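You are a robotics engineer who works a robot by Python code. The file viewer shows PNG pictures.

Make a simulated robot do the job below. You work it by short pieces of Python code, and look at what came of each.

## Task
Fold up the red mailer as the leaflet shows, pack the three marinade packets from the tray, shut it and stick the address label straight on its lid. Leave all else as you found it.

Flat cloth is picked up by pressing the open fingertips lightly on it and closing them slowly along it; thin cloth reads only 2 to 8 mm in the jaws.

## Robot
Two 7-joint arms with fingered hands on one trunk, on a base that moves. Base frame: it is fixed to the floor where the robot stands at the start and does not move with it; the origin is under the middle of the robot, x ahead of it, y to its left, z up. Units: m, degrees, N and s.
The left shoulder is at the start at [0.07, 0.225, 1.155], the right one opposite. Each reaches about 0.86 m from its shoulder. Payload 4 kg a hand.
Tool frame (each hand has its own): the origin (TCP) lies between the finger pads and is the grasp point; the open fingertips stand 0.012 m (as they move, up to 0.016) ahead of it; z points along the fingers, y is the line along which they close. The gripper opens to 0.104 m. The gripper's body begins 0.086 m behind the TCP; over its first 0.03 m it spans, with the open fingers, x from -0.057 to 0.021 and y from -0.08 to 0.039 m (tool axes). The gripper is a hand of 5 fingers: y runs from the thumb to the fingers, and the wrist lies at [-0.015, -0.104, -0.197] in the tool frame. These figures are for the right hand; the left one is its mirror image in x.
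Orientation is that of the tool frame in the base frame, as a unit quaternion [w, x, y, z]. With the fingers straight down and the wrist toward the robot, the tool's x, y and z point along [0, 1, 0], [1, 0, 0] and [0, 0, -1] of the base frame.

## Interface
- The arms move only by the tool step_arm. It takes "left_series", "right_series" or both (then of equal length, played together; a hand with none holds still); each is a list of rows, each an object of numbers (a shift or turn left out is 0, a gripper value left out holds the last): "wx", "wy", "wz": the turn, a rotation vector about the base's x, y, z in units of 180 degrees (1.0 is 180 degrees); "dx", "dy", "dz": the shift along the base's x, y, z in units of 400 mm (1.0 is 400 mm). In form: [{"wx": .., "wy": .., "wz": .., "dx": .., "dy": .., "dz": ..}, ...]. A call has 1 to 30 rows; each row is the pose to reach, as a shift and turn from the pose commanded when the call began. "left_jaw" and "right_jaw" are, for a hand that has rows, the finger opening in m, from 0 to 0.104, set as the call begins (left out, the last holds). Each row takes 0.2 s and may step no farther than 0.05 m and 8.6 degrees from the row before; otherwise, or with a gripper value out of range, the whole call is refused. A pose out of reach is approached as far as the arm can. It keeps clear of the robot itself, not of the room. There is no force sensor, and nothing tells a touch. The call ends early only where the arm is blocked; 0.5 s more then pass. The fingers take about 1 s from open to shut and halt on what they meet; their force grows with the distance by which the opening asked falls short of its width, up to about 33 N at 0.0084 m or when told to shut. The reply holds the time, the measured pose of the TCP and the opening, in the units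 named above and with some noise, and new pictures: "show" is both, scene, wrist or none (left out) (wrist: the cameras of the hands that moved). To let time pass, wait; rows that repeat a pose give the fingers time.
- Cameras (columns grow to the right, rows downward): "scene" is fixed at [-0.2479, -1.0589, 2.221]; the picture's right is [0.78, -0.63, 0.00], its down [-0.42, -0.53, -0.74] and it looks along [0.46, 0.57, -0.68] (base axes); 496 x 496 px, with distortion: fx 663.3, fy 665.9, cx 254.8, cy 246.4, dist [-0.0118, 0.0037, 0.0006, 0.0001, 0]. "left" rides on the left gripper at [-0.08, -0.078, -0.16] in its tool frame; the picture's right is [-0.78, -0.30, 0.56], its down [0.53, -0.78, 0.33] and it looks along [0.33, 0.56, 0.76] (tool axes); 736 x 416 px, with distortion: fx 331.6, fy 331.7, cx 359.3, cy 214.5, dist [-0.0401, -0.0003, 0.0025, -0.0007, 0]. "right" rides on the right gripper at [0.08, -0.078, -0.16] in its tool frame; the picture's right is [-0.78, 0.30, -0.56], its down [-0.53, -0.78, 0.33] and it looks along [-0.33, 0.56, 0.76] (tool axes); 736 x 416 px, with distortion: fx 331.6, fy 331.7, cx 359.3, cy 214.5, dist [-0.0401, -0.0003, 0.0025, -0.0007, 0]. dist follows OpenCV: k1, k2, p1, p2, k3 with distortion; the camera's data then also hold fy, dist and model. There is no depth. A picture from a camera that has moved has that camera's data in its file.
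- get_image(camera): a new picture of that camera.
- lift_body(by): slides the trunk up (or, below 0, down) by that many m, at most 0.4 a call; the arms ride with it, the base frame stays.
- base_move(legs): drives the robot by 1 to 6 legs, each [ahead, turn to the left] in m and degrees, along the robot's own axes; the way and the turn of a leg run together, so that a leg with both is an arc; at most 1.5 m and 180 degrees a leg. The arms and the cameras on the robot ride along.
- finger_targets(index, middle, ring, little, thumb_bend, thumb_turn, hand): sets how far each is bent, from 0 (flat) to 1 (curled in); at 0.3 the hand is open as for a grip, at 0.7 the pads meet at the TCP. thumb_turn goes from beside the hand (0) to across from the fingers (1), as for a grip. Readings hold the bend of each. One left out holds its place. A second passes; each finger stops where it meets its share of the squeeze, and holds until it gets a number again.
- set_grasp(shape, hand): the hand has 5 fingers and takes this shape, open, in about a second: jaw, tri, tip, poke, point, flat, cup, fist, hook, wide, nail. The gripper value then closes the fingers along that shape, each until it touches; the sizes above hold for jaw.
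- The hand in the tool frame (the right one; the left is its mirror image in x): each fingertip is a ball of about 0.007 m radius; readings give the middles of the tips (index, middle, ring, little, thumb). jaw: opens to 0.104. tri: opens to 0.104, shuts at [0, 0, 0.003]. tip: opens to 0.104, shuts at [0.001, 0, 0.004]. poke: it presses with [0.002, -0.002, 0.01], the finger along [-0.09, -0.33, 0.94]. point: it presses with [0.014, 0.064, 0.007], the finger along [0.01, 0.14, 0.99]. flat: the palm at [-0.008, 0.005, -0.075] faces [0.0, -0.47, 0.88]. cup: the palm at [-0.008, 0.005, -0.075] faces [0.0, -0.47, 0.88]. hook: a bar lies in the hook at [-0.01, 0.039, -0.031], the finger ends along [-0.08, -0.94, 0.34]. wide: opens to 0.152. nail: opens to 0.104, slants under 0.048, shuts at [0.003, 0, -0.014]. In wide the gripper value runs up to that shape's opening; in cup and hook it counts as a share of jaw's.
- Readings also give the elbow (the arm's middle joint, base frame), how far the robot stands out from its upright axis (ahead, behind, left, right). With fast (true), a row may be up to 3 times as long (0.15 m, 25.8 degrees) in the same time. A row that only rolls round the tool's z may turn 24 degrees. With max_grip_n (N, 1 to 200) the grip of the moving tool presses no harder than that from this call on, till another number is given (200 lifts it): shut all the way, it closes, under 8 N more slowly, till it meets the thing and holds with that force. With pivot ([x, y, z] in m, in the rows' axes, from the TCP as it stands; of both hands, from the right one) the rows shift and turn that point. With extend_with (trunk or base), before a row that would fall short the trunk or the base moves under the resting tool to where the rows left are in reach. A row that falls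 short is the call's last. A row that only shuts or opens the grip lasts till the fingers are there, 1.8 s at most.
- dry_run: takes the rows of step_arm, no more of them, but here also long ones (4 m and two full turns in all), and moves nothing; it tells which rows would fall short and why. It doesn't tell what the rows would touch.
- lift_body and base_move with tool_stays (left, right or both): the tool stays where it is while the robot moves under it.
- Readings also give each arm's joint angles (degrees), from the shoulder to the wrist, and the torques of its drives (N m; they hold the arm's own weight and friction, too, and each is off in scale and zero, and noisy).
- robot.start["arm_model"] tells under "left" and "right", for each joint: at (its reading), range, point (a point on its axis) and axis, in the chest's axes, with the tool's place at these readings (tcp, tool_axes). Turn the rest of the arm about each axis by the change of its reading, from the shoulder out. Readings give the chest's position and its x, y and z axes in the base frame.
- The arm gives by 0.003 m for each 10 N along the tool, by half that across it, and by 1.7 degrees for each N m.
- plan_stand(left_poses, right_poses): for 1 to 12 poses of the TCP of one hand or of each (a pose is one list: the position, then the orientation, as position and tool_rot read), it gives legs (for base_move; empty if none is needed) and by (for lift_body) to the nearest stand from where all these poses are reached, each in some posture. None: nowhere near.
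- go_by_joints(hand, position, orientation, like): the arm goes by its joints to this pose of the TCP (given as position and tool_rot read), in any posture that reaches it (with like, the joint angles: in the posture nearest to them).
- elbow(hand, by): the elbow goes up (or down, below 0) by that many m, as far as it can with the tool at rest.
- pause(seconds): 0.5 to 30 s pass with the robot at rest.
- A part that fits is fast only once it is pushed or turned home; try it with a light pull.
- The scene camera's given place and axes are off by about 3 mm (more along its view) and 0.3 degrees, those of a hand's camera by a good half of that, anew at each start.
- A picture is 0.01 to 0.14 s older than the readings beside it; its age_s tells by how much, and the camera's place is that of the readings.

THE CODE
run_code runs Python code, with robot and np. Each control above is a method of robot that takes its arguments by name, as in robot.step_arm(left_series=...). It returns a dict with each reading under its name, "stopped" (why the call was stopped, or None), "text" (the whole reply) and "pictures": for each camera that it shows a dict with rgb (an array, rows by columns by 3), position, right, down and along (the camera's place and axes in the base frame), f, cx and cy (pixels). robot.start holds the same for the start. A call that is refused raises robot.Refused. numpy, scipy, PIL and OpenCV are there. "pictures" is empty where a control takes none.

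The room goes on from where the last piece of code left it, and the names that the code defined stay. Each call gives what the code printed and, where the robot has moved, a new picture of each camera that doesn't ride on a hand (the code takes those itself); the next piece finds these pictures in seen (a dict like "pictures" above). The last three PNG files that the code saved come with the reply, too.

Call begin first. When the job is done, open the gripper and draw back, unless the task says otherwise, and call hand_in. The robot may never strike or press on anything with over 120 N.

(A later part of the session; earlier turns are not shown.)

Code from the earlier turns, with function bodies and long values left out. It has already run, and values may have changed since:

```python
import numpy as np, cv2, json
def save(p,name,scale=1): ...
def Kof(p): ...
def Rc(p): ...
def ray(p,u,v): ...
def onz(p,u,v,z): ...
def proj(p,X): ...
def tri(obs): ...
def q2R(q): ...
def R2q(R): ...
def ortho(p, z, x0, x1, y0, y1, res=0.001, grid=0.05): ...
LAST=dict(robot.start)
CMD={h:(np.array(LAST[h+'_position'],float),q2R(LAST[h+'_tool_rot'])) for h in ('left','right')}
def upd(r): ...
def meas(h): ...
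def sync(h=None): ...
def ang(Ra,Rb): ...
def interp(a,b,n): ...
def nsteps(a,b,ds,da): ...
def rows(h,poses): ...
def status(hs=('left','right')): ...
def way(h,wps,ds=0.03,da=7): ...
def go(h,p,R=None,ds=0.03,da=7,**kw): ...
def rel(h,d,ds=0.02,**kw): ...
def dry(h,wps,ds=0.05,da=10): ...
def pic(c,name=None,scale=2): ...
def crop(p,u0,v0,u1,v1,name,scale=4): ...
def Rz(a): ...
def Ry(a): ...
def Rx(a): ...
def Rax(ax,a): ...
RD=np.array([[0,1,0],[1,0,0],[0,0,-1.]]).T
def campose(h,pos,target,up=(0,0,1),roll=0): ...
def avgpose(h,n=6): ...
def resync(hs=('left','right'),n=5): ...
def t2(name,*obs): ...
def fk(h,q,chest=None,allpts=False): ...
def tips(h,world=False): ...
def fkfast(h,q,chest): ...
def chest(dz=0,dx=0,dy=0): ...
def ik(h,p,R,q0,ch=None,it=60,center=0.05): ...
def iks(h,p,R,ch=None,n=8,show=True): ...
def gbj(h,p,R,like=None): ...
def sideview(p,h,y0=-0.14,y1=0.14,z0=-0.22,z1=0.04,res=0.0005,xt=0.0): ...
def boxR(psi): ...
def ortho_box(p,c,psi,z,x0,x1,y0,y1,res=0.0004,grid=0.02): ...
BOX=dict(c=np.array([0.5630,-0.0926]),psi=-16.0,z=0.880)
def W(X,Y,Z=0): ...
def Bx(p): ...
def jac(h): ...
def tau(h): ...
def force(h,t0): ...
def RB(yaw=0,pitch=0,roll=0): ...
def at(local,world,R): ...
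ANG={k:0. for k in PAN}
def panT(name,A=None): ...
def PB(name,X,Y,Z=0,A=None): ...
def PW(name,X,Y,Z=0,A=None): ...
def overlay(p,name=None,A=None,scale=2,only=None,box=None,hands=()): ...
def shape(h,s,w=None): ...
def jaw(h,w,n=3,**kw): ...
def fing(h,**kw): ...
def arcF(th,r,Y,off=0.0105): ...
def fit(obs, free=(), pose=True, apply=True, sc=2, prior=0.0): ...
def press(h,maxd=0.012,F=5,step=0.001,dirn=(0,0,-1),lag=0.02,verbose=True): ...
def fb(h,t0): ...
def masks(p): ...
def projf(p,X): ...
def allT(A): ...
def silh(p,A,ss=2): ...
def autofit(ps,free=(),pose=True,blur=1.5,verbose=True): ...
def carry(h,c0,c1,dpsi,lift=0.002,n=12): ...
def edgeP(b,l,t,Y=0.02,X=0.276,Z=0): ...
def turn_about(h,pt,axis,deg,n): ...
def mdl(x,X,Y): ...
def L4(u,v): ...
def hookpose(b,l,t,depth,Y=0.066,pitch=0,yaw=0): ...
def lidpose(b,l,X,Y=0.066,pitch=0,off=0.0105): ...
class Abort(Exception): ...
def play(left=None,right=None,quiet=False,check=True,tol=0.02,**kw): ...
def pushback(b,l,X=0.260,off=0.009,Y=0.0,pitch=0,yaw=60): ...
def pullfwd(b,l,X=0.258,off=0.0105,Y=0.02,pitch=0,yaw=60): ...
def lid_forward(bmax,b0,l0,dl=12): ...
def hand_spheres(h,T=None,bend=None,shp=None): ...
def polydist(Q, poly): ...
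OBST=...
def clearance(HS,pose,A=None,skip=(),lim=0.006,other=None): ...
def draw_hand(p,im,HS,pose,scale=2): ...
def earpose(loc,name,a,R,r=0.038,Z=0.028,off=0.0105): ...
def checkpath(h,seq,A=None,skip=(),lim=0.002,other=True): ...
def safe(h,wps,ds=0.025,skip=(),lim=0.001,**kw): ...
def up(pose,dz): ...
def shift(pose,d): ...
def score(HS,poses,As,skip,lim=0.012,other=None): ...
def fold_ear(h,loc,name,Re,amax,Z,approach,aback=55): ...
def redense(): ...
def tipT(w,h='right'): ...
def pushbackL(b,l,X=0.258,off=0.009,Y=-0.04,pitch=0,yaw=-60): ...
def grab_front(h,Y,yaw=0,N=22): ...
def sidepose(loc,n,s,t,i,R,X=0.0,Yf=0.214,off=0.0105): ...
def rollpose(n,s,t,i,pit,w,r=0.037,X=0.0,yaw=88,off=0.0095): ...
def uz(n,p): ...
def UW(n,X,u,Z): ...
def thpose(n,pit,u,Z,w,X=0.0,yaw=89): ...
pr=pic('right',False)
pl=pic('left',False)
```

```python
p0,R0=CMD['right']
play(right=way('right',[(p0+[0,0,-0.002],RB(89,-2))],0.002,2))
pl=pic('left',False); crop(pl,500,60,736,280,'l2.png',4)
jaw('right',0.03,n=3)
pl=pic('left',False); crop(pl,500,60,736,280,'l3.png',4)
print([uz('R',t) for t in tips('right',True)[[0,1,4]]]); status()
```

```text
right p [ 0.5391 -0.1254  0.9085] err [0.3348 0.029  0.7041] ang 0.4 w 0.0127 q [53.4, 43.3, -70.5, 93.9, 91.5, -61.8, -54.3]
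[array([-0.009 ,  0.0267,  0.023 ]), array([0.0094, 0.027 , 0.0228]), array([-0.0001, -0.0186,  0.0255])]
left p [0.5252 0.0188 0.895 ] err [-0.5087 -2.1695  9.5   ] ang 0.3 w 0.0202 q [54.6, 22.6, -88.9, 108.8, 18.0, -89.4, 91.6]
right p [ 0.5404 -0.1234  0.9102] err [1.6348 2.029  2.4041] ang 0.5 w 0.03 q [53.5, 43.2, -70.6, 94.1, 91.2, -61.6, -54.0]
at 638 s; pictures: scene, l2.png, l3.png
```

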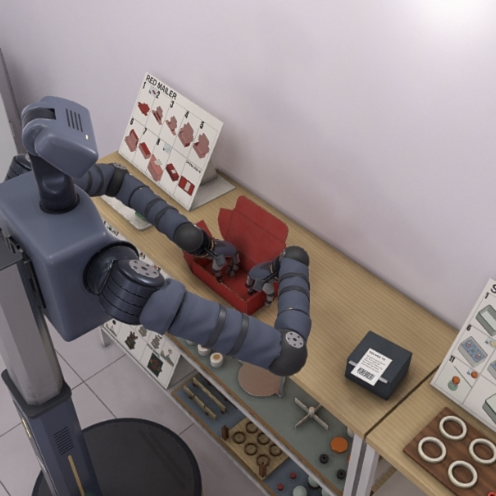

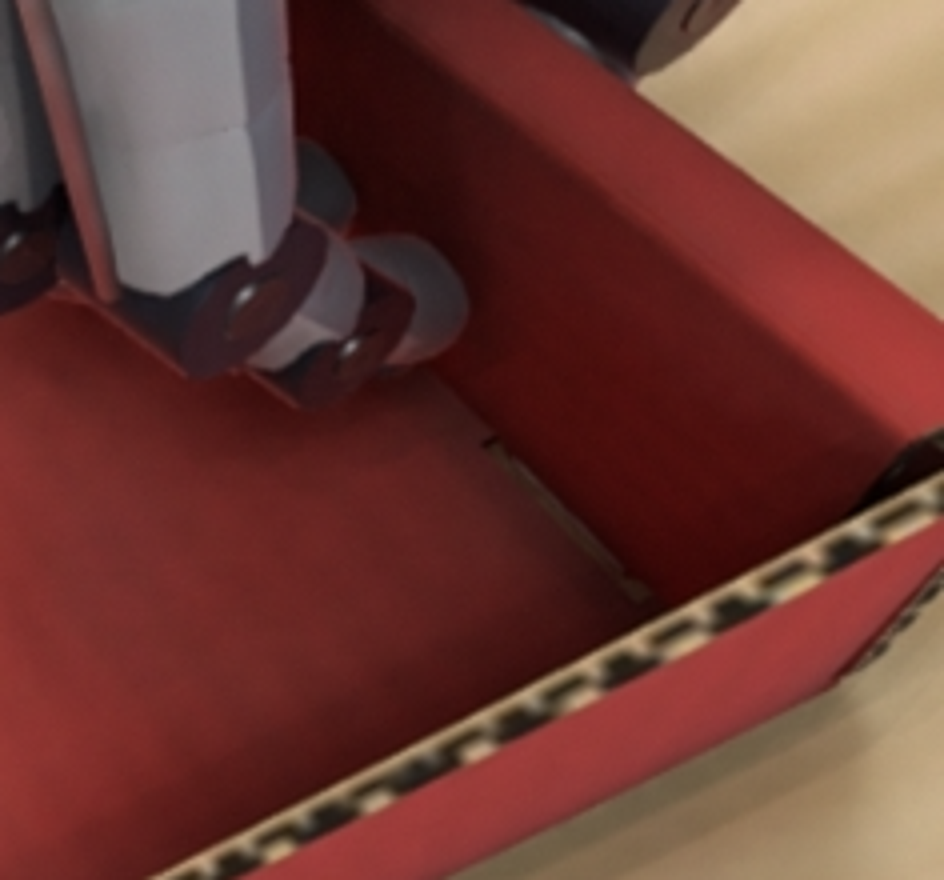

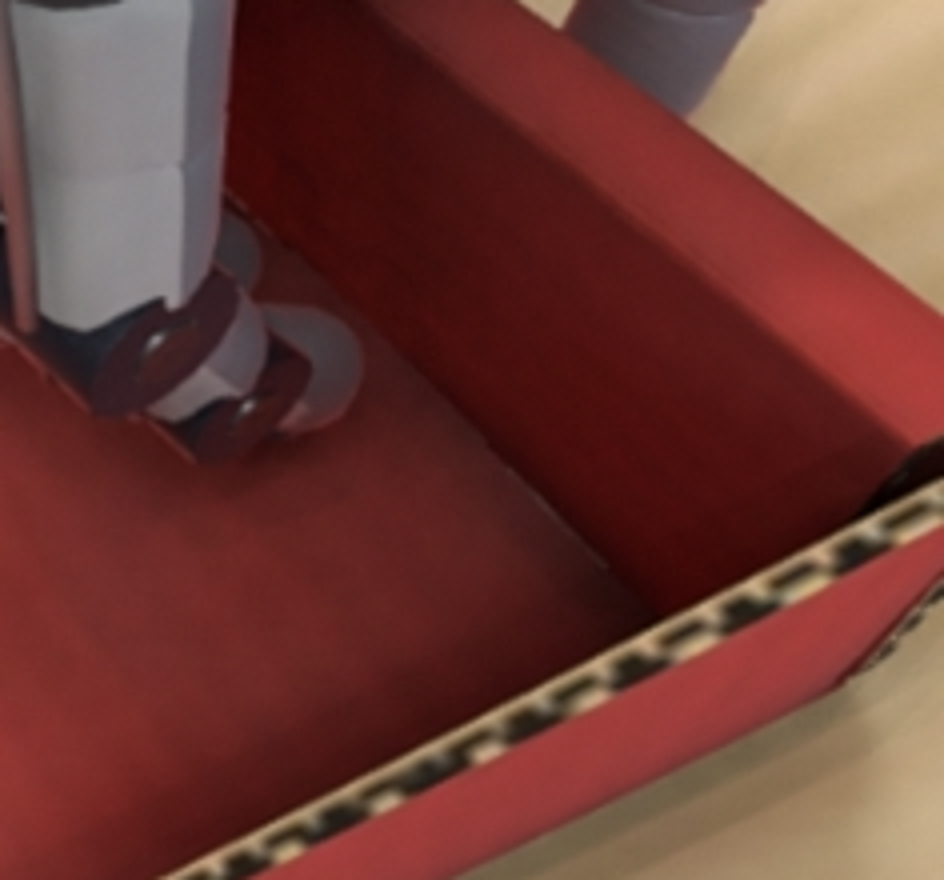

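```python
ANG.update(SR=90,TR=90,IR=89,eFR=90,eBR=90)
rel('right',[0,0,0.075],ds=0.02)
jaw('right',0.02,max_grip_n=200)
rel('left',[0,0,0.012],quiet=True)
pl=pic('left',False); crop(pl,440,0,736,280,'l3.png',4)
safe('left',[(W(-0.01,0.035,0.10),RB(0,0)),(W(-0.03,0.10,0.15),RB(-45,10)),(W(-0.02,0.20,0.15),RB(-62,25))],ds=0.025)
pl=pic('left',False); pr=pic('right',False)
autofit([pl,pr],['lid','SL','F'])
overlay(pl,'l.png'); overlay(pr,'r.png',hands=('right',));
```

```text
right p [ 0.5395 -0.1247  0.9845] err [0.7348 0.729  1.7041] ang 0.3 w 0.0301 q [60.5, 45.7, -68.7, 100.2, 95.0, -67.6, -47.7]
left p [0.4927 0.1813 1.034 ] err [-3.467  -1.1958  1.5   ] ang 0.3 w 0.0215 q [73.8, 80.4, -97.8, 126.1, 110.8, -13.3, -41.0]
c [ 0.5322 -0.0151] psi 4.6 {'lid': -21.1, 'SL': 52.2, 'F': 89.8} rms 0.046
at 645 s; pictures: scene, l3.png, l.png, r.png
```

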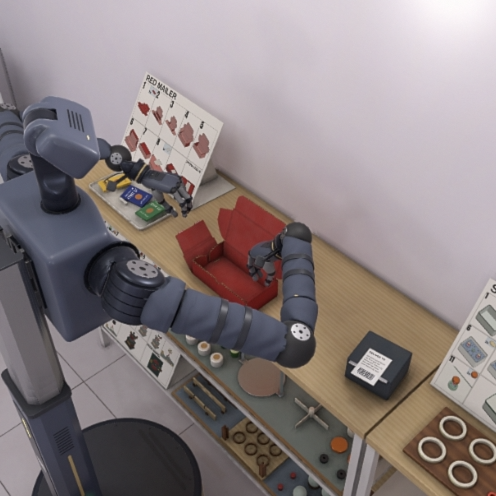

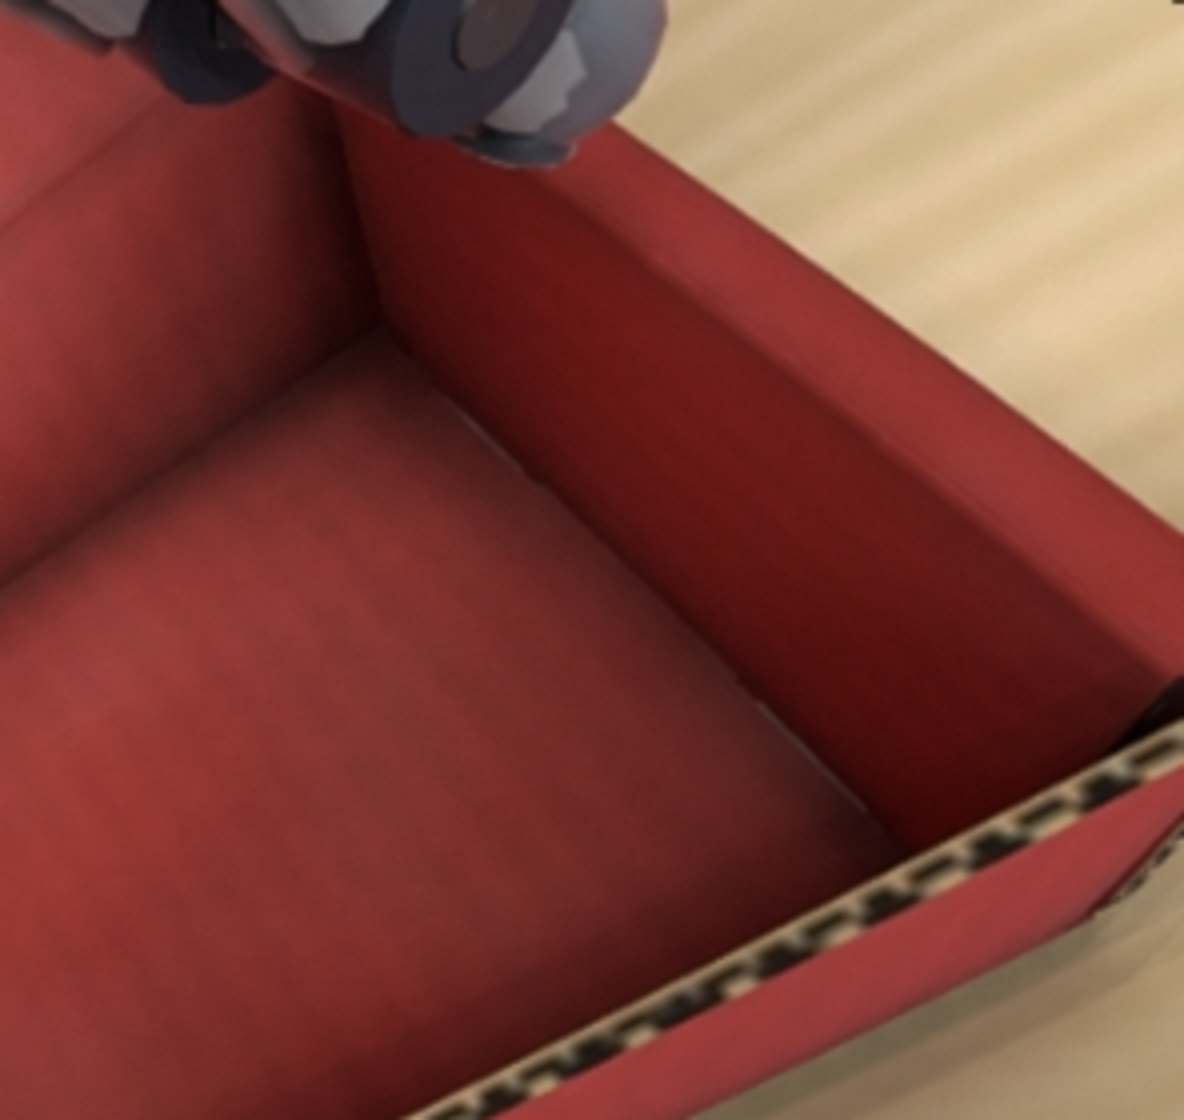

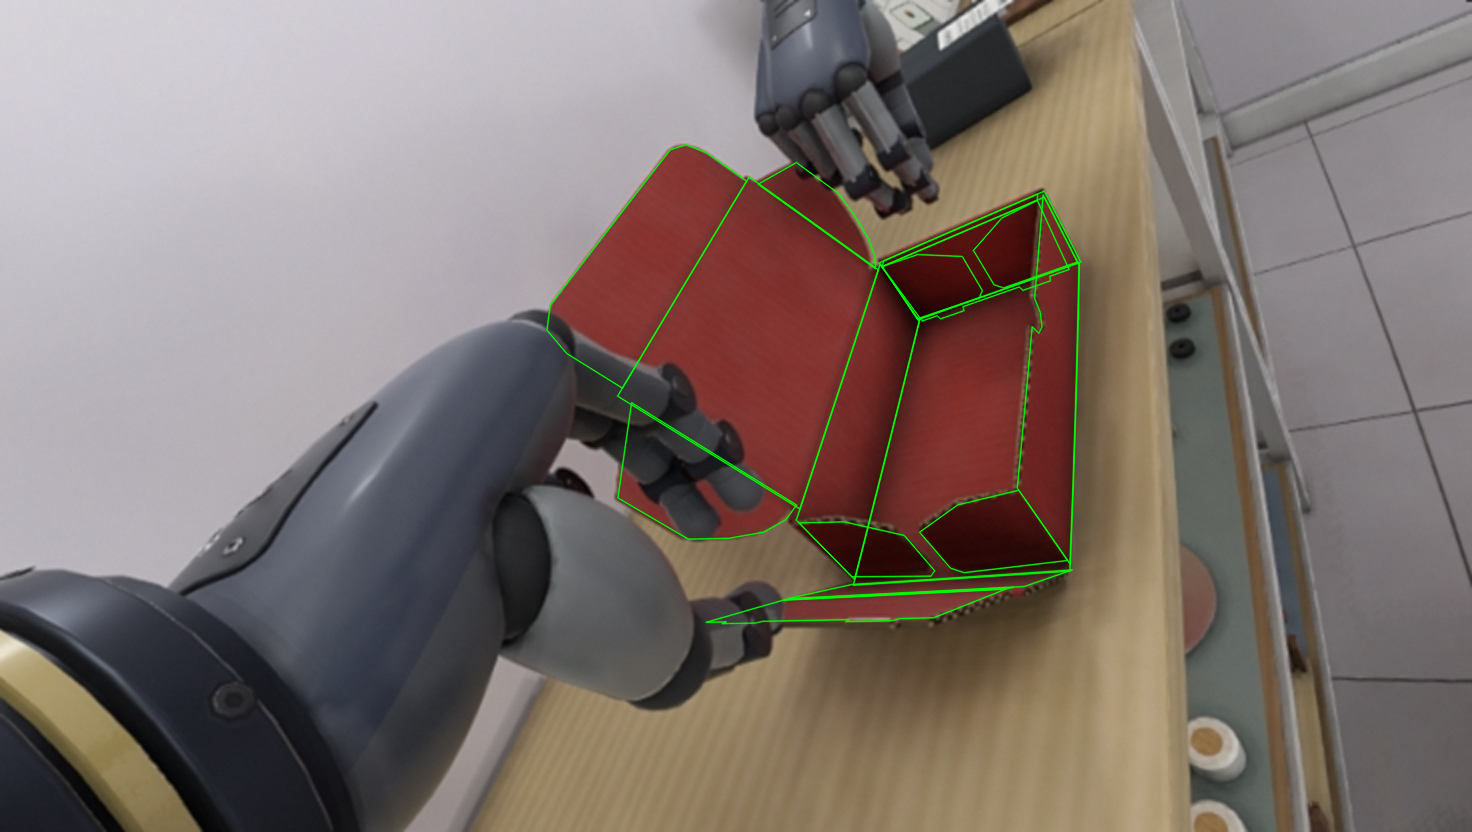

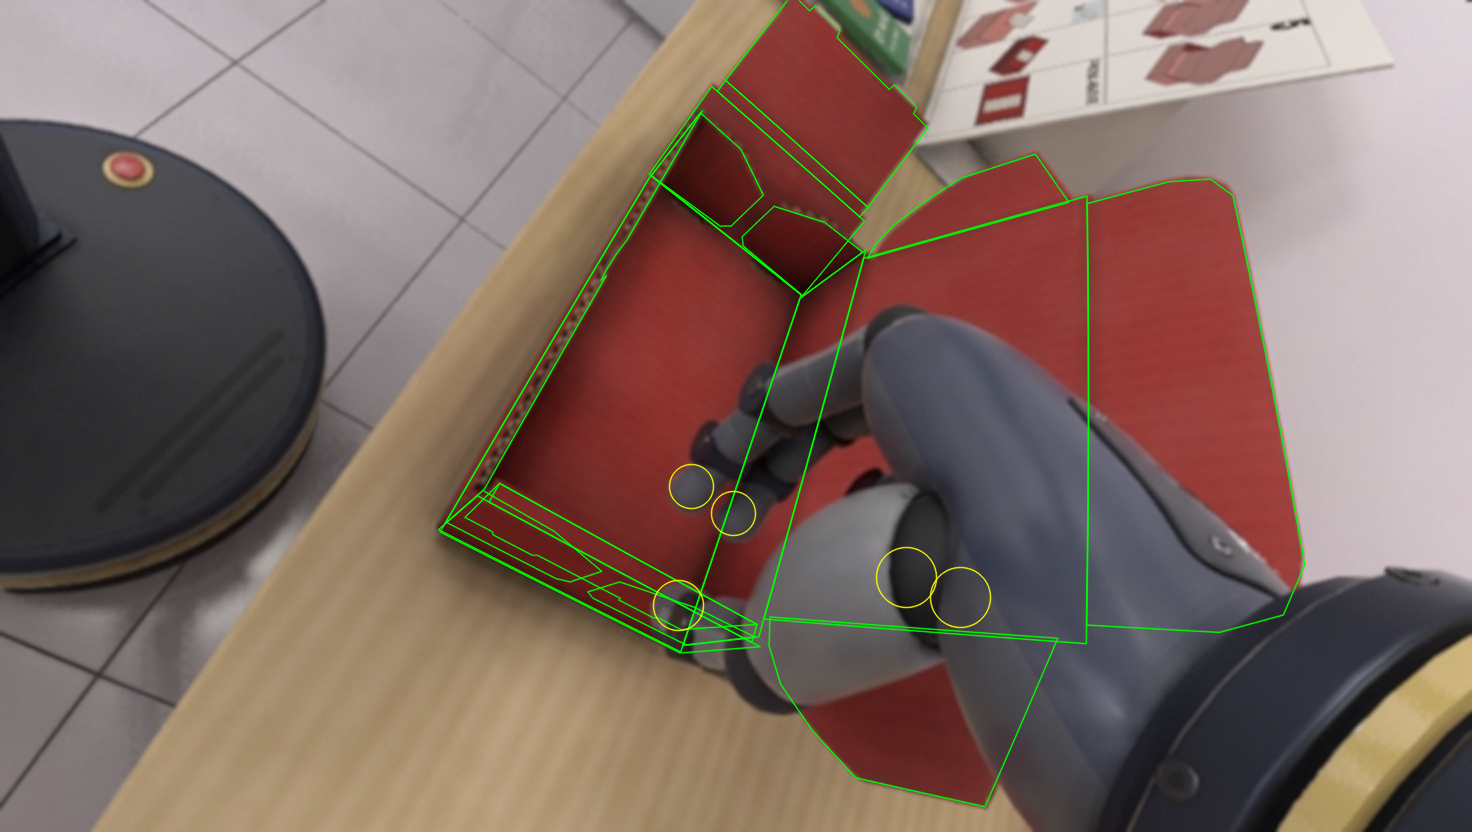

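```python
print(OBST)
OBST['tray']=(np.array([0.505,0.50,0.895]),np.eye(3),np.array([0.085,0.175,0.022]))
safe('right',[(W(-0.003,-0.05,0.095),RB(40,0)),(W(-0.003,-0.035,0.085),RB(0,0)),(W(-0.003,-0.035,0.017),RB(0,0))],ds=0.02)
press('right',maxd=0.014,F=13)
jaw('left',0.048); TL48=np.array(tips('left')); print(TL48)
FTL=np.array([0.002,0.0312,0.003])
ph1L=[(42,0,0,35,0.046,66),(52,0,0,38,0.046,68),(60,5,5,43,0.043,72),(70,8,8,48,0.040,78),(80,9,9,50,0.038,84),(89,10,10,52,0.037,86),(90,19,19,53,0.037,88)]
S1=[rollpose('L',s,t,i,pit,0.048,r,yaw=yw,off=0.011) for s,t,i,pit,r,yw in ph1L]
appr=[at(FTL,UW('L',-0.005,-0.112,0.135),RB(-66,28)),at(FTL,UW('L',-0.005,-0.112,0.07),RB(-66,33))]
print(checkpath('left',way('left',appr,0.006,3),lim=0.012))
print(checkpath('left',[s[0] for s in S1],[s[1] for s in S1],skip=(('*','IL'),),lim=0.015))
S2=[thpose('L',51,-0.0135,0.044,0.048,-0.002),thpose('L',40,-0.013,0.043,0.048,-0.002),thpose('L',27,-0.0125,0.043,0.048,-0.002)]
S3=[thpose('L',16,-0.012,0.040,0.048,-0.002),thpose('L',8,-0.012,0.037,0.048,-0.002)]
print(dry('left',way('left',appr+[s[0] for s in S1]+S2+S3+[thpose('L',0,-0.0115,0.023,0.014,-0.002)],0.05,12)))
```

```text
{'printer': (array([ 0.612, -0.482,  0.922]), array([[ 0.9781, -0.2079,  0.    ],
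       [ 0.2079,  0.9781,  0.    ],
       [ 0.    ,  0.    ,  1.    ]]), array([0.068, 0.068, 0.045])), 'leaflet': (array([0.7  , 0.555, 1.02 ]), array([[ 0.9994, -0.0349,  0.    ],
       [ 0.0349,  0.9994,  0.    ],
       [ 0.    ,  0.    ,  1.    ]]), array([0.1  , 0.225, 0.16 ]))}
right p [ 0.5322 -0.0494  0.9006] err [0.1455 0.848  1.1   ] ang 0.3 w 0.0189 q [42.6, 29.0, -73.4, 112.8, 14.4, -83.9, 70.3]
press right [(-1.3, -0.4), (1.4, -0.5), (0.7, -1.9), (2.0, -1.8), (4.5, -0.9), (5.2, 1.4), (7.5, 2.3), (7.0, 3.8), (9.0, 4.7), (9.6, 5.6), (10.3, 6.5), (13.9, 7.5)] tipsZ [0.0095 0.009  0.0691 0.0747 0.0104]
[[-0.0091  0.031   0.0044]
 [ 0.0086  0.0305  0.0038]
 [ 0.0252 -0.0069 -0.0553]
 [ 0.0362 -0.0078 -0.0612]
 [ 0.0008 -0.0314  0.003 ]]
{}
{('thumb_d', 'eBL'): (13.5, 6), ('thumb_d', 'eFL'): (11.5, 6), ('thumb_d', 'SL'): (8.9, 6), ('thumb_d', 'TL'): (11.4, 6)}
every row is in reach
left fingertips at the last pose, as now bent (base frame): [[0.514, 0.062, 0.905], [0.532, 0.063, 0.905], [0.544, 0.103, 0.964], [0.555, 0.105, 0.97], [0.517, 0.125, 0.906]]
at 658 s; pictures: scene
```

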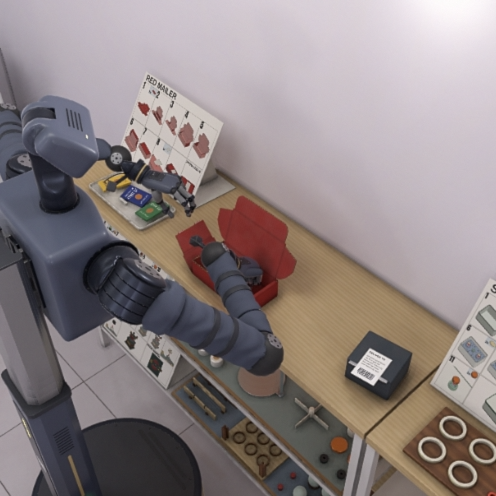

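```python
pl=pic('left',False); pr=pic('right',False)
c0=BOX['c'].copy(); autofit([pl,pr],[]); print(BOX['c']-c0)
S1=[rollpose('L',s,t,i,pit,0.048,r,yaw=yw,off=0.011) for s,t,i,pit,r,yw in ph1L]
play(left=way('left',appr,0.02))
play(left=way('left',[s[0] for s in S1],0.011))
pl=pic('left',False); pr=pic('right',False)
ANG.update(S1[6][1])
overlay(pl,'l.png',hands=('left',)); overlay(pr,'r.png',hands=('left',),only=('SL','IL','TL','F','base'));
print([uz('L',t) for t in tips('left',True)[[0,1,4]]])
```

```text
c [ 0.5316 -0.0143] psi 4.9 {} rms 0.116
[-0.0006  0.0009]
left p [0.4913 0.2329 0.939 ] err [-2.7085  0.7134  0.9767] ang 0.3 w 0.0473 q [21.0, 75.2, -57.1, 106.0, 165.1, -27.6, -112.9]
left p [0.517  0.1039 0.9611] err [-0.7966  1.2594  2.1647] ang 0.4 w 0.0479 q [18.5, 42.3, -37.0, 87.6, 141.2, -58.8, -100.9]
[array([-0.0129,  0.0163,  0.1008]), array([0.0044, 0.0157, 0.1018]), array([-0.0041, -0.0223,  0.0516])]
at 664 s; pictures: scene, l.png, r.png
```

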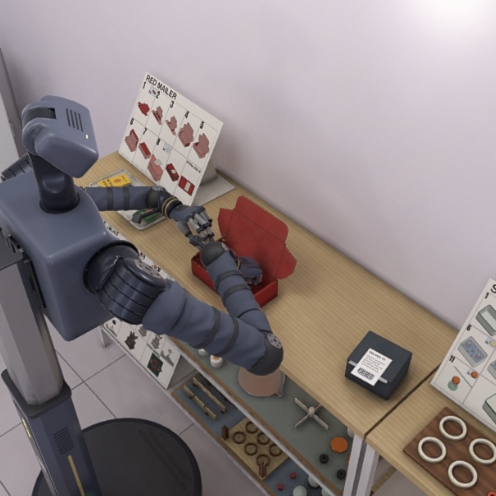

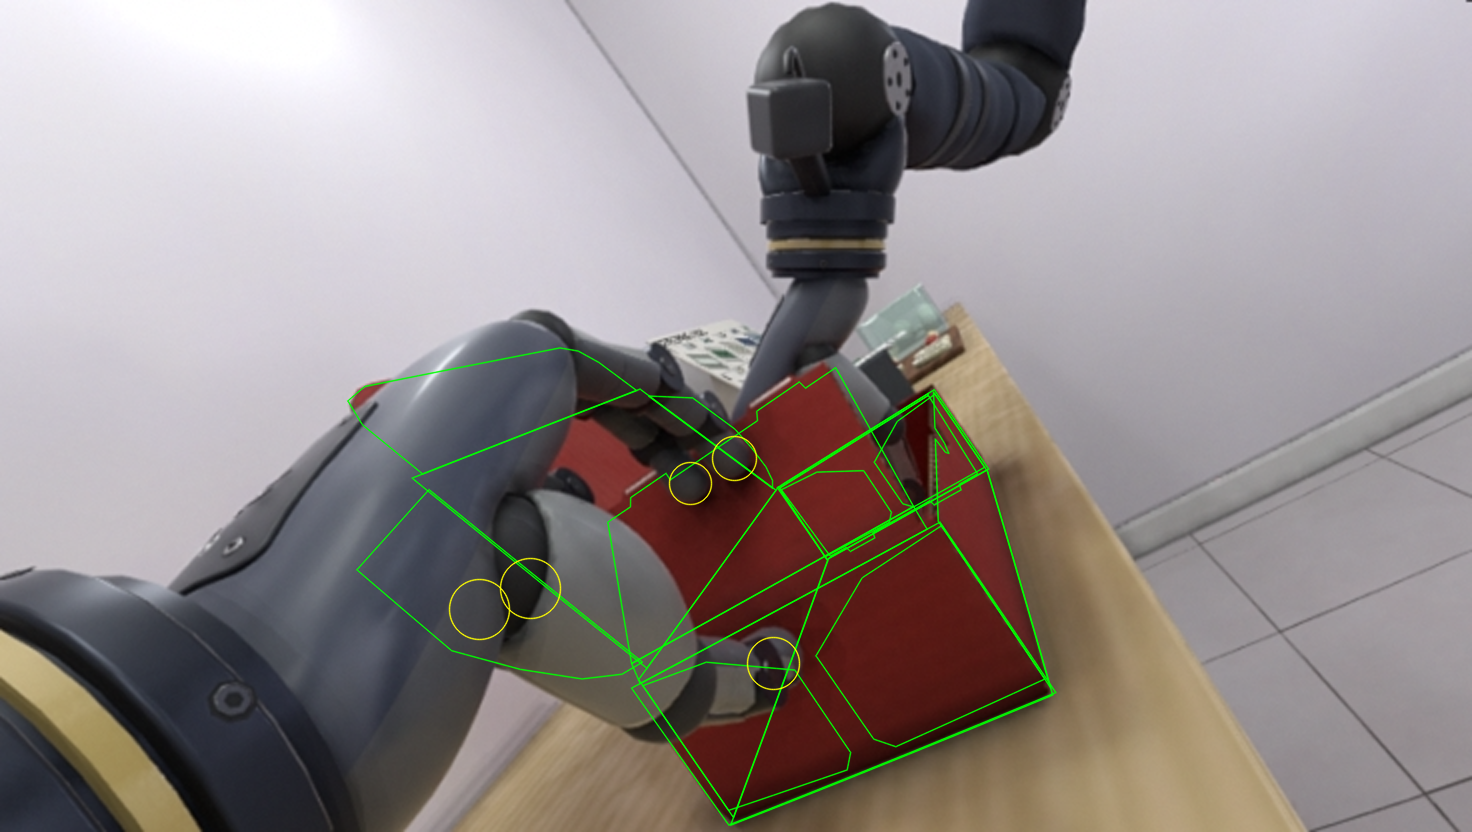

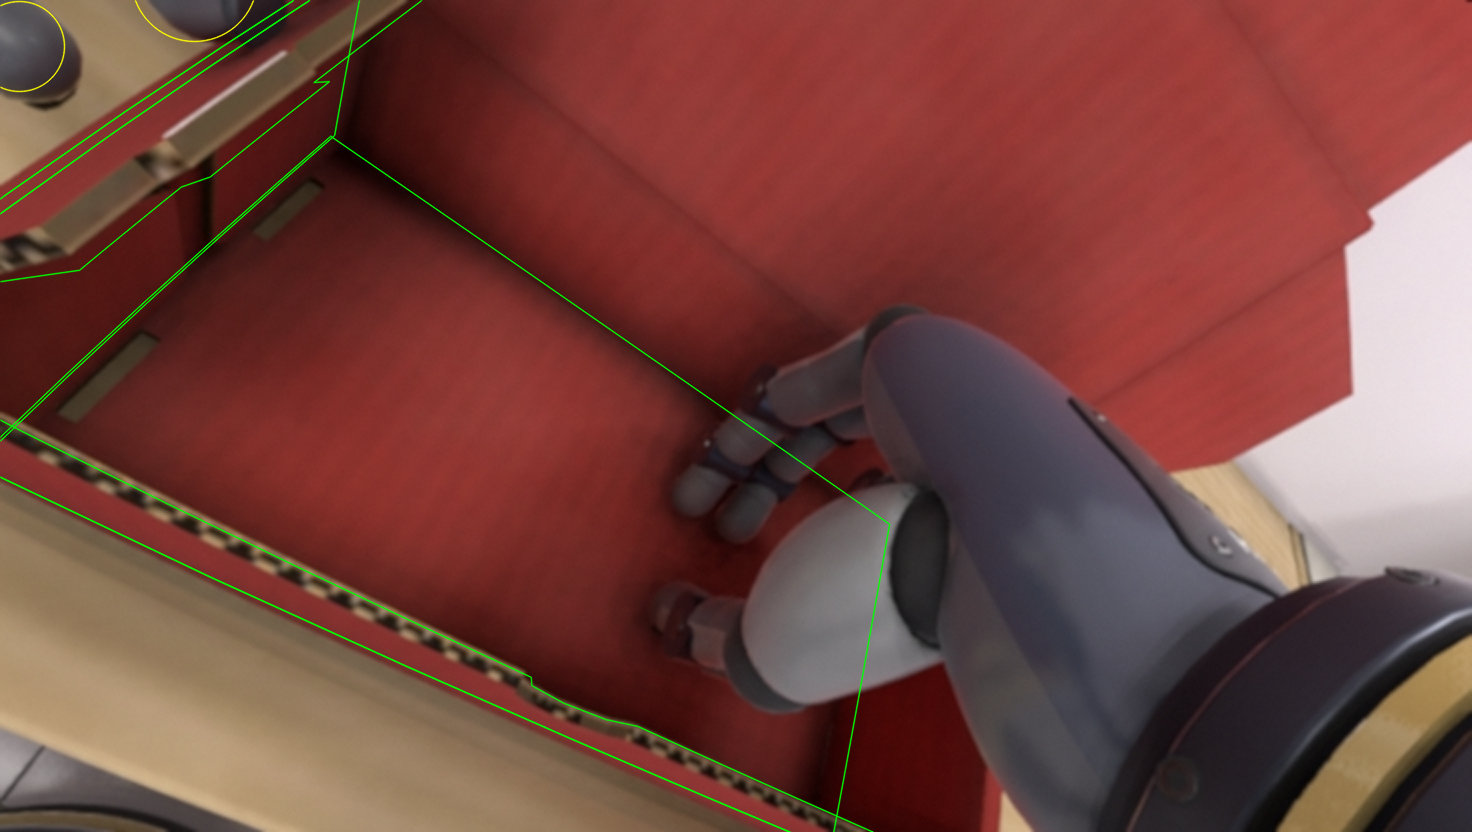

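```python
S2=[thpose('L',51,-0.012,0.043,0.048,0),thpose('L',40,-0.011,0.042,0.048,0),thpose('L',27,-0.010,0.042,0.048,0)]
S3=[thpose('L',16,-0.0095,0.039,0.048,0),thpose('L',8,-0.0095,0.036,0.048,0)]
play(left=way('left',S2,0.008,5))
pr=pic('right',False); overlay(pr,'r0.png',A=dict(TL=45,IL=45),hands=('left',),only=('SL','IL','TL','F'));
print([uz('L',t) for t in tips('left',True)[[0,1,4]]])
```

```text
left p [0.524  0.082  0.9423] err [0.1308 0.7268 0.5993] ang 0.5 w 0.0482 q [36.2, 47.3, -56.4, 97.8, 114.2, -45.6, -70.9]
[array([-0.0079,  0.0461,  0.0702]), array([0.0111, 0.0451, 0.0709]), array([ 0.0011, -0.0101,  0.0427])]
at 666 s; pictures: scene, r0.png
```

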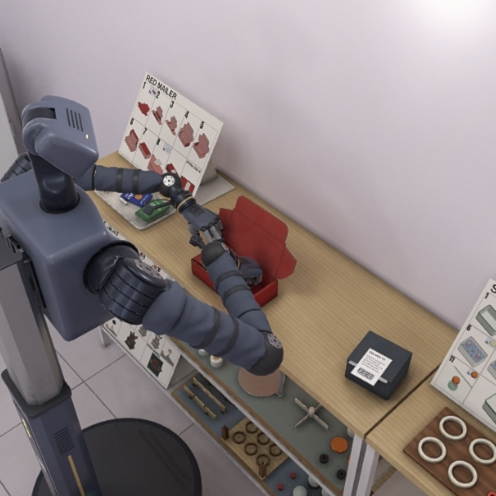

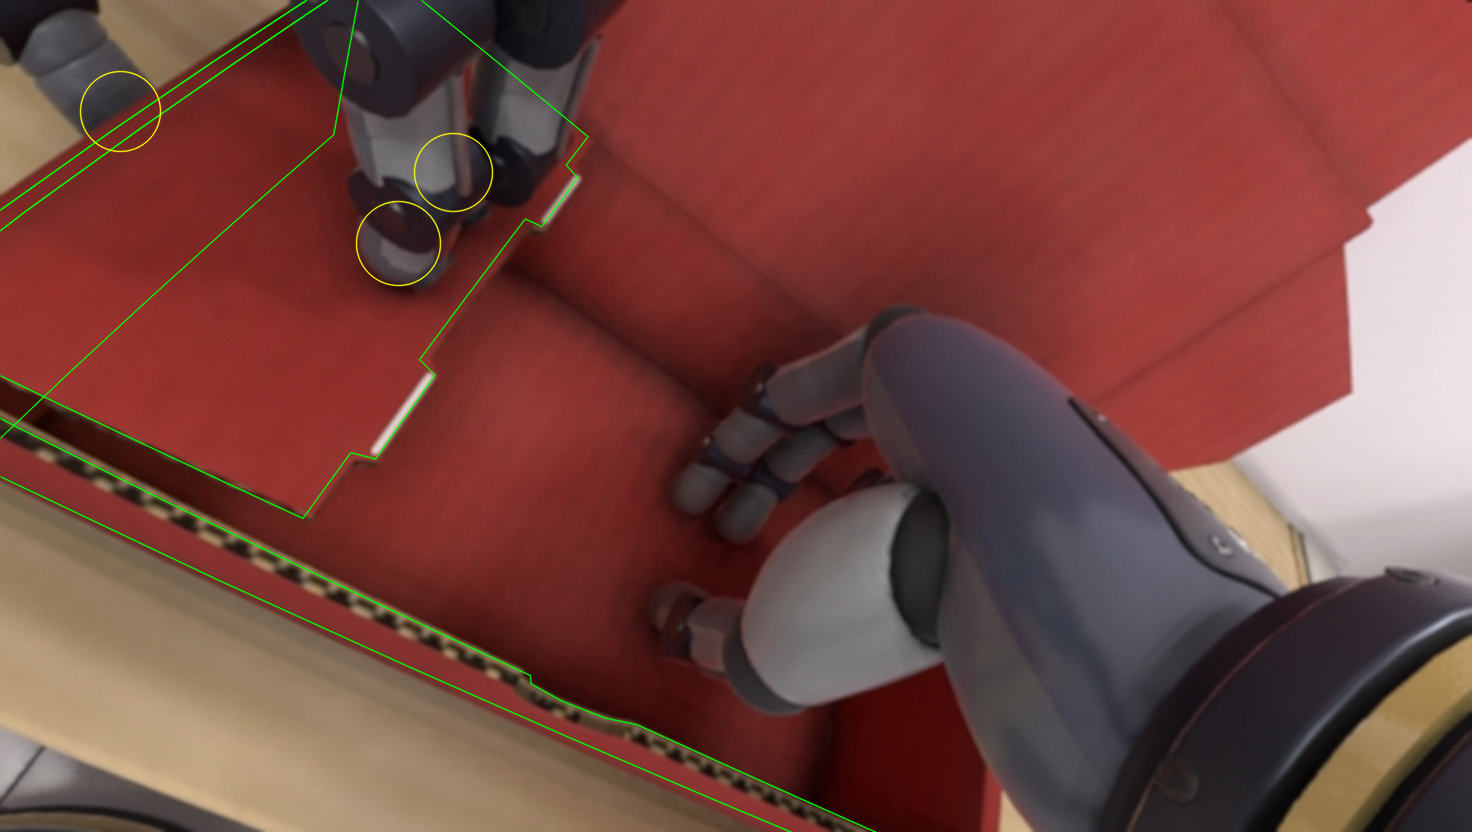

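```python
play(left=way('left',S3,0.006,4),quiet=True)
play(left=way('left',[thpose('L',4,-0.0095,0.033,0.038,0)],0.004,4),quiet=True)
jaw('left',0.038,n=2,max_grip_n=12)
print([uz('L',t) for t in tips('left',True)[[0,1,4]]]); status(['left'])
play(left=way('left',[thpose('L',2,-0.0095,0.027,0.026,0)],0.004,4),quiet=True)
jaw('left',0.027,n=2)
print([uz('L',t) for t in tips('left',True)[[0,1,4]]]); status(['left'])
play(left=way('left',[thpose('L',0,-0.0095,0.022,0.014,0)],0.004,4),quiet=True)
jaw('left',0.016,n=2)
pr=pic('right',False); overlay(pr,'r0.png',A=dict(TL=85,IL=85),hands=('left',),only=('SL','IL','TL','F'));
print([uz('L',t) for t in tips('left',True)[[0,1,4]]]); status()
```

```text
[array([-0.0086,  0.0411,  0.0361]), array([0.0084, 0.0423, 0.0362]), array([-0.0009, -0.0091,  0.0338])]
left p [0.5229 0.082  0.9211] err [-0.9682  0.8019  0.7239] ang 0.5 w 0.0381 q [50.6, 43.4, -70.2, 101.2, 86.0, -52.4, -39.7]
[array([-0.009 ,  0.0322,  0.0292]), array([0.0081, 0.0336, 0.0295]), array([-0.0017, -0.0083,  0.029 ])]
left p [0.5214 0.0868 0.914 ] err [-1.8638 -0.2092  0.7689] ang 0.3 w 0.0315 q [50.8, 43.2, -71.1, 101.0, 84.3, -53.3, -38.5]
[array([-0.0076,  0.024 ,  0.0227]), array([0.0093, 0.024 , 0.0236]), array([-0.0002, -0.0084,  0.0248])]
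left p [0.5222 0.0922 0.909 ] err [-0.4553 -0.6602  1.5   ] ang 0.4 w 0.0225 q [52.2, 43.5, -73.1, 100.8, 83.8, -53.6, -37.5]
right p [ 0.5324 -0.0474  0.8945] err [0.3455 2.848  8.    ] ang 0.3 w 0.02 q [42.6, 28.8, -74.0, 111.7, 14.1, -83.1, 71.1]
at 675 s; pictures: scene, r0.png
```

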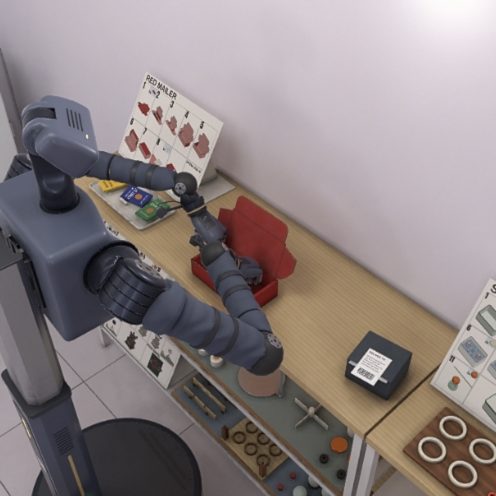

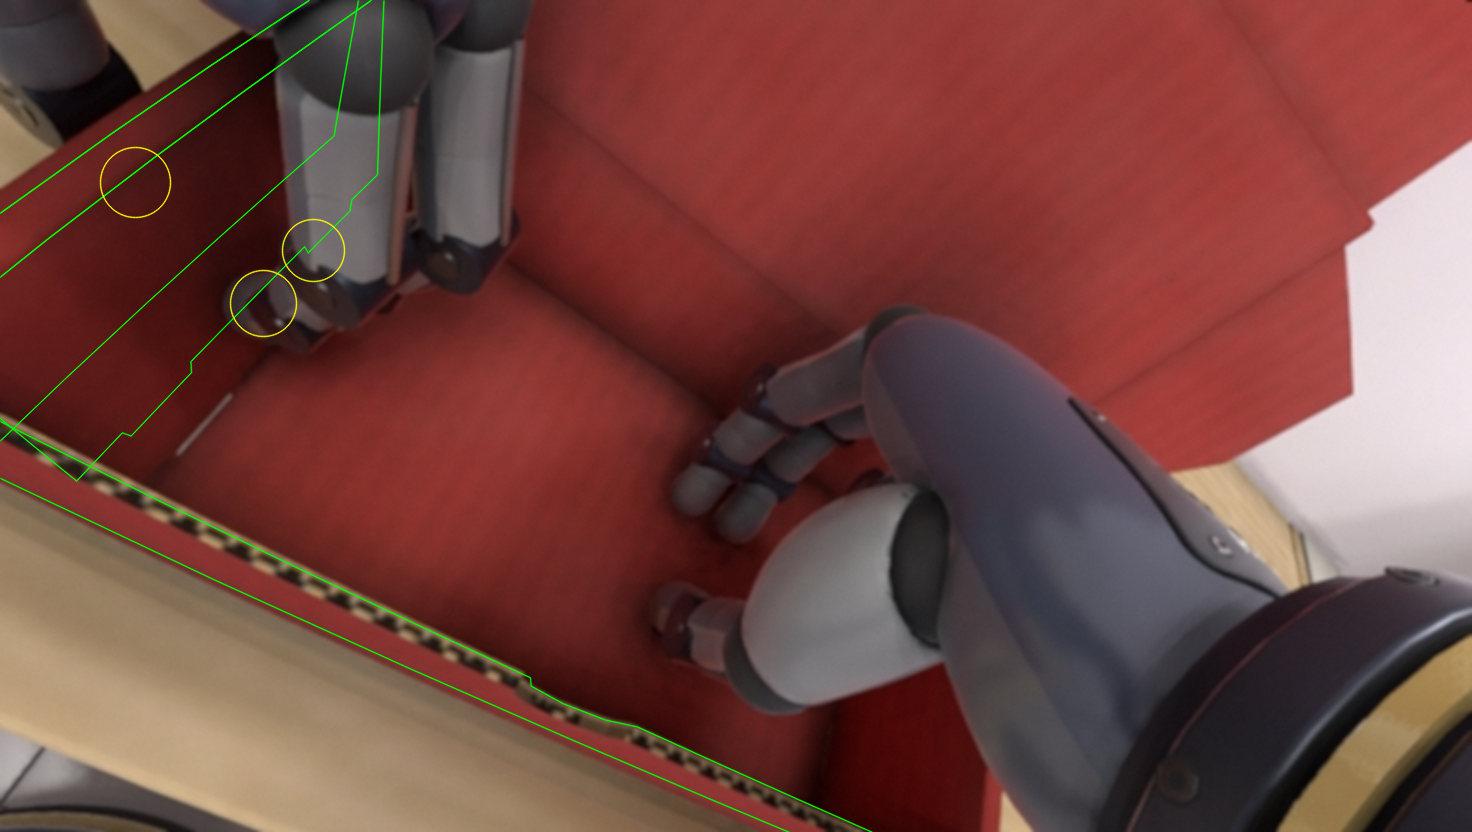

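```python
play(left=way('left',[thpose('L',5,-0.011,0.022,0.014,0)],0.002,1.5),left_jaw=0.0,max_grip_n=26)
jaw('left',0.0,n=2)
pr=pic('right',False); crop(pr,0,60,236,280,'r1.png',4)
print([uz('L',t) for t in tips('left',True)[[0,1,4]]]); status(['left'])
```

```text
left p [0.5222 0.0966 0.9085] err [-0.2933  1.9286 -0.2959] ang 0.3 w 0.0123 q [49.4, 45.5, -71.0, 100.4, 88.6, -50.3, -44.0]
[array([-0.007 ,  0.0124,  0.025 ]), array([0.0082, 0.012 , 0.0243]), array([ 0.0002, -0.0073,  0.0245])]
left p [0.5223 0.0965 0.9085] err [-0.1933  1.8286 -0.2959] ang 0.2 w 0.012 q [49.4, 45.5, -70.9, 100.4, 88.6, -50.3, -44.0]
at 677 s; pictures: scene, r1.png
```

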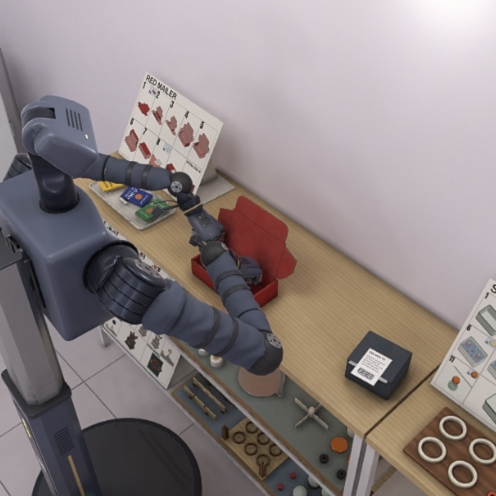

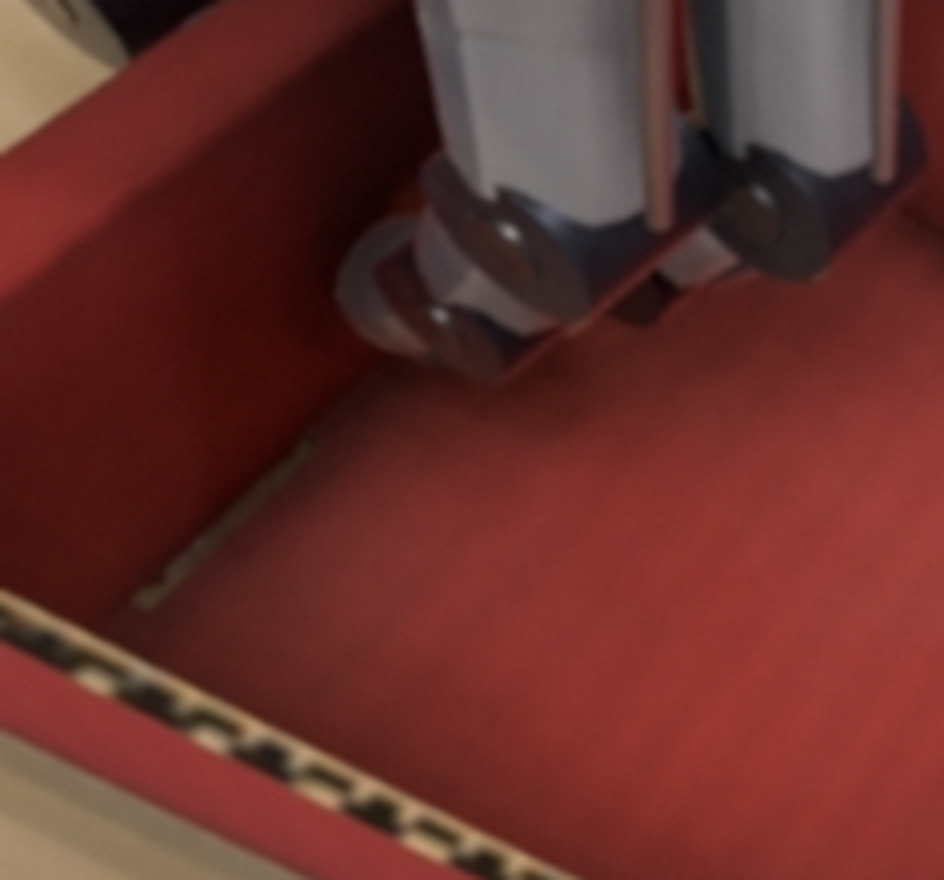

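```python
p0,R0=CMD['left']
play(left=way('left',[(p0+[0,0,-0.002],RB(-89,-2))],0.002,2),quiet=True)
jaw('left',0.03,n=3)
pr=pic('right',False); crop(pr,0,40,296,280,'r1.png',4)
print([uz('L',t) for t in tips('left',True)[[0,1,4]]]); status()
```

```text
[array([-0.0078,  0.0271,  0.0232]), array([0.0094, 0.0264, 0.0236]), array([ 0.    , -0.0175,  0.0263])]
left p [0.5222 0.0932 0.9108] err [-0.2933 -1.4714  4.0041] ang 0.6 w 0.0318 q [53.1, 42.9, -73.7, 101.3, 81.4, -55.2, -35.3]
right p [ 0.5334 -0.0485  0.8949] err [1.3455 1.748  8.4   ] ang 0.3 w 0.022 q [42.5, 28.8, -74.1, 111.7, 13.8, -82.9, 71.2]
at 680 s; pictures: scene, r1.png
```

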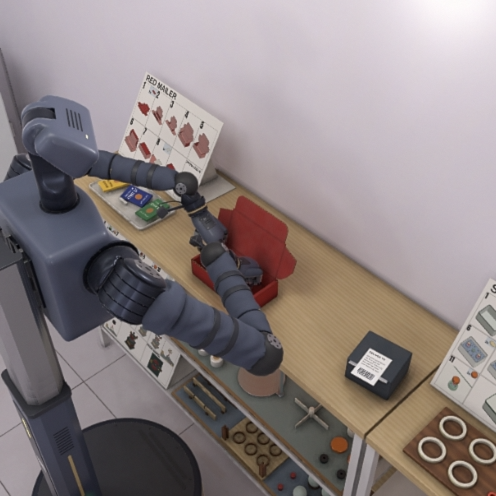

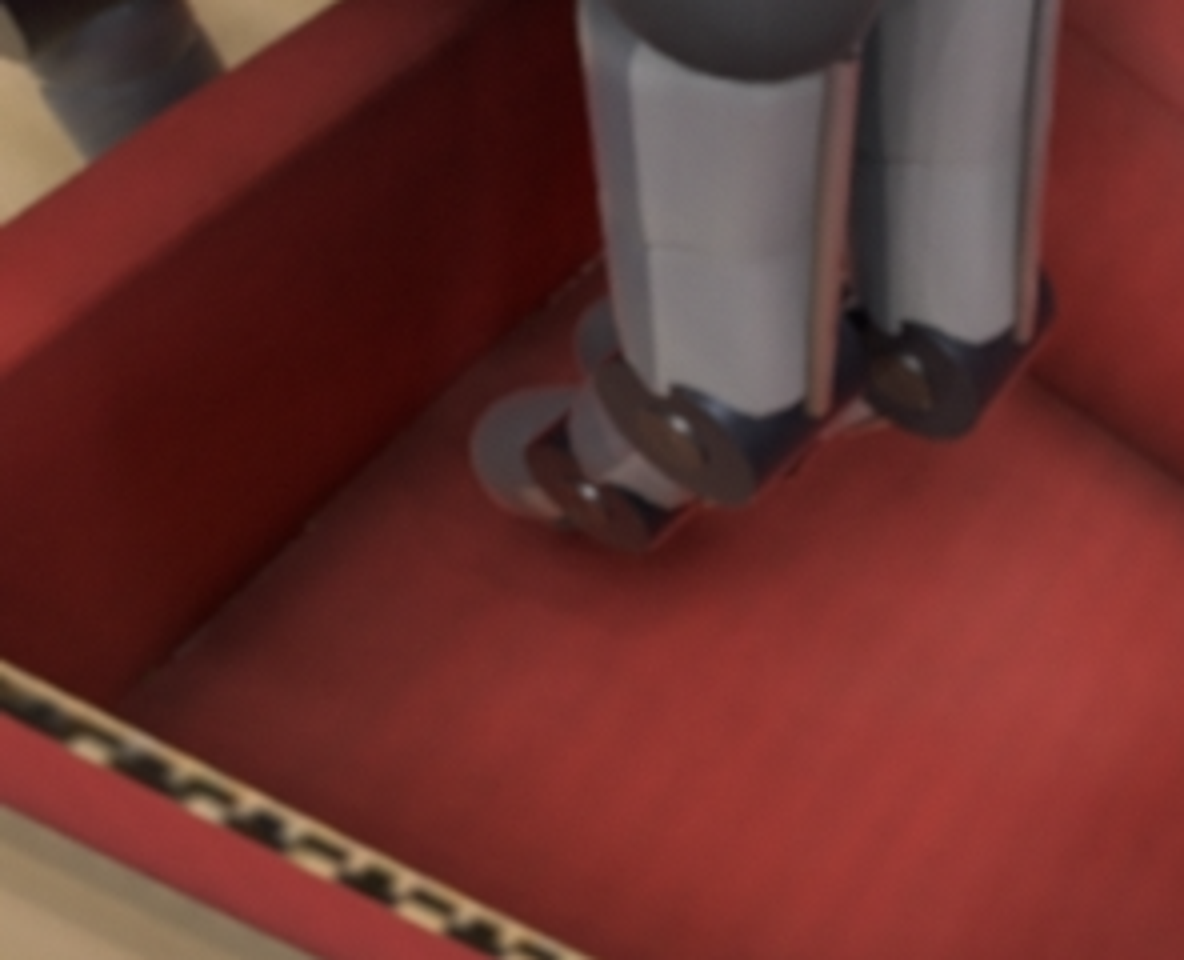

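```python
ANG.update(SL=90,TL=90,IL=89,eFL=90,eBL=90,F=90,B=90)
rel('left',[0,0,0.08],ds=0.02,quiet=True)
jaw('left',0.03,n=1,max_grip_n=200)
rel('right',[0,0,0.012],quiet=True)
safe('right',[(W(-0.01,-0.035,0.095),RB(0,0)),(W(-0.02,-0.10,0.11),RB(45,5)),(W(-0.02,-0.20,0.12),RB(65,10))],ds=0.025)
Rl=Rz(-30)@RD
safe('left',[(np.array([0.50,0.25,1.02]),Rz(-60)@RD),(np.array([0.49,0.50,1.02]),Rl)],ds=0.035)
pa=pic('left','l0.png')
safe('left',[(np.array([0.48,0.68,1.02]),Rz(-10)@RD)],ds=0.035)
pb=pic('left','l1.png')
```

```text
right p [ 0.5273 -0.2154  1.0027] err [-1.6353 -0.155   0.2   ] ang 0.1 w 0.0216 q [51.6, 69.0, -64.4, 110.1, 105.1, -46.2, -44.9]
left p [0.4887 0.5038 1.0215] err [-1.3  3.8  1.5] ang 0.2 w 0.0317 q [45.9, 98.5, -64.9, 98.8, 119.9, -40.5, -44.9]
left p [0.4769 0.6827 1.0209] err [-3.1  2.7  0.9] ang 0.2 w 0.0317 q [47.0, 95.7, -67.4, 68.2, 132.6, -46.6, -55.1]
at 691 s; pictures: scene, l0.png, l1.png
```

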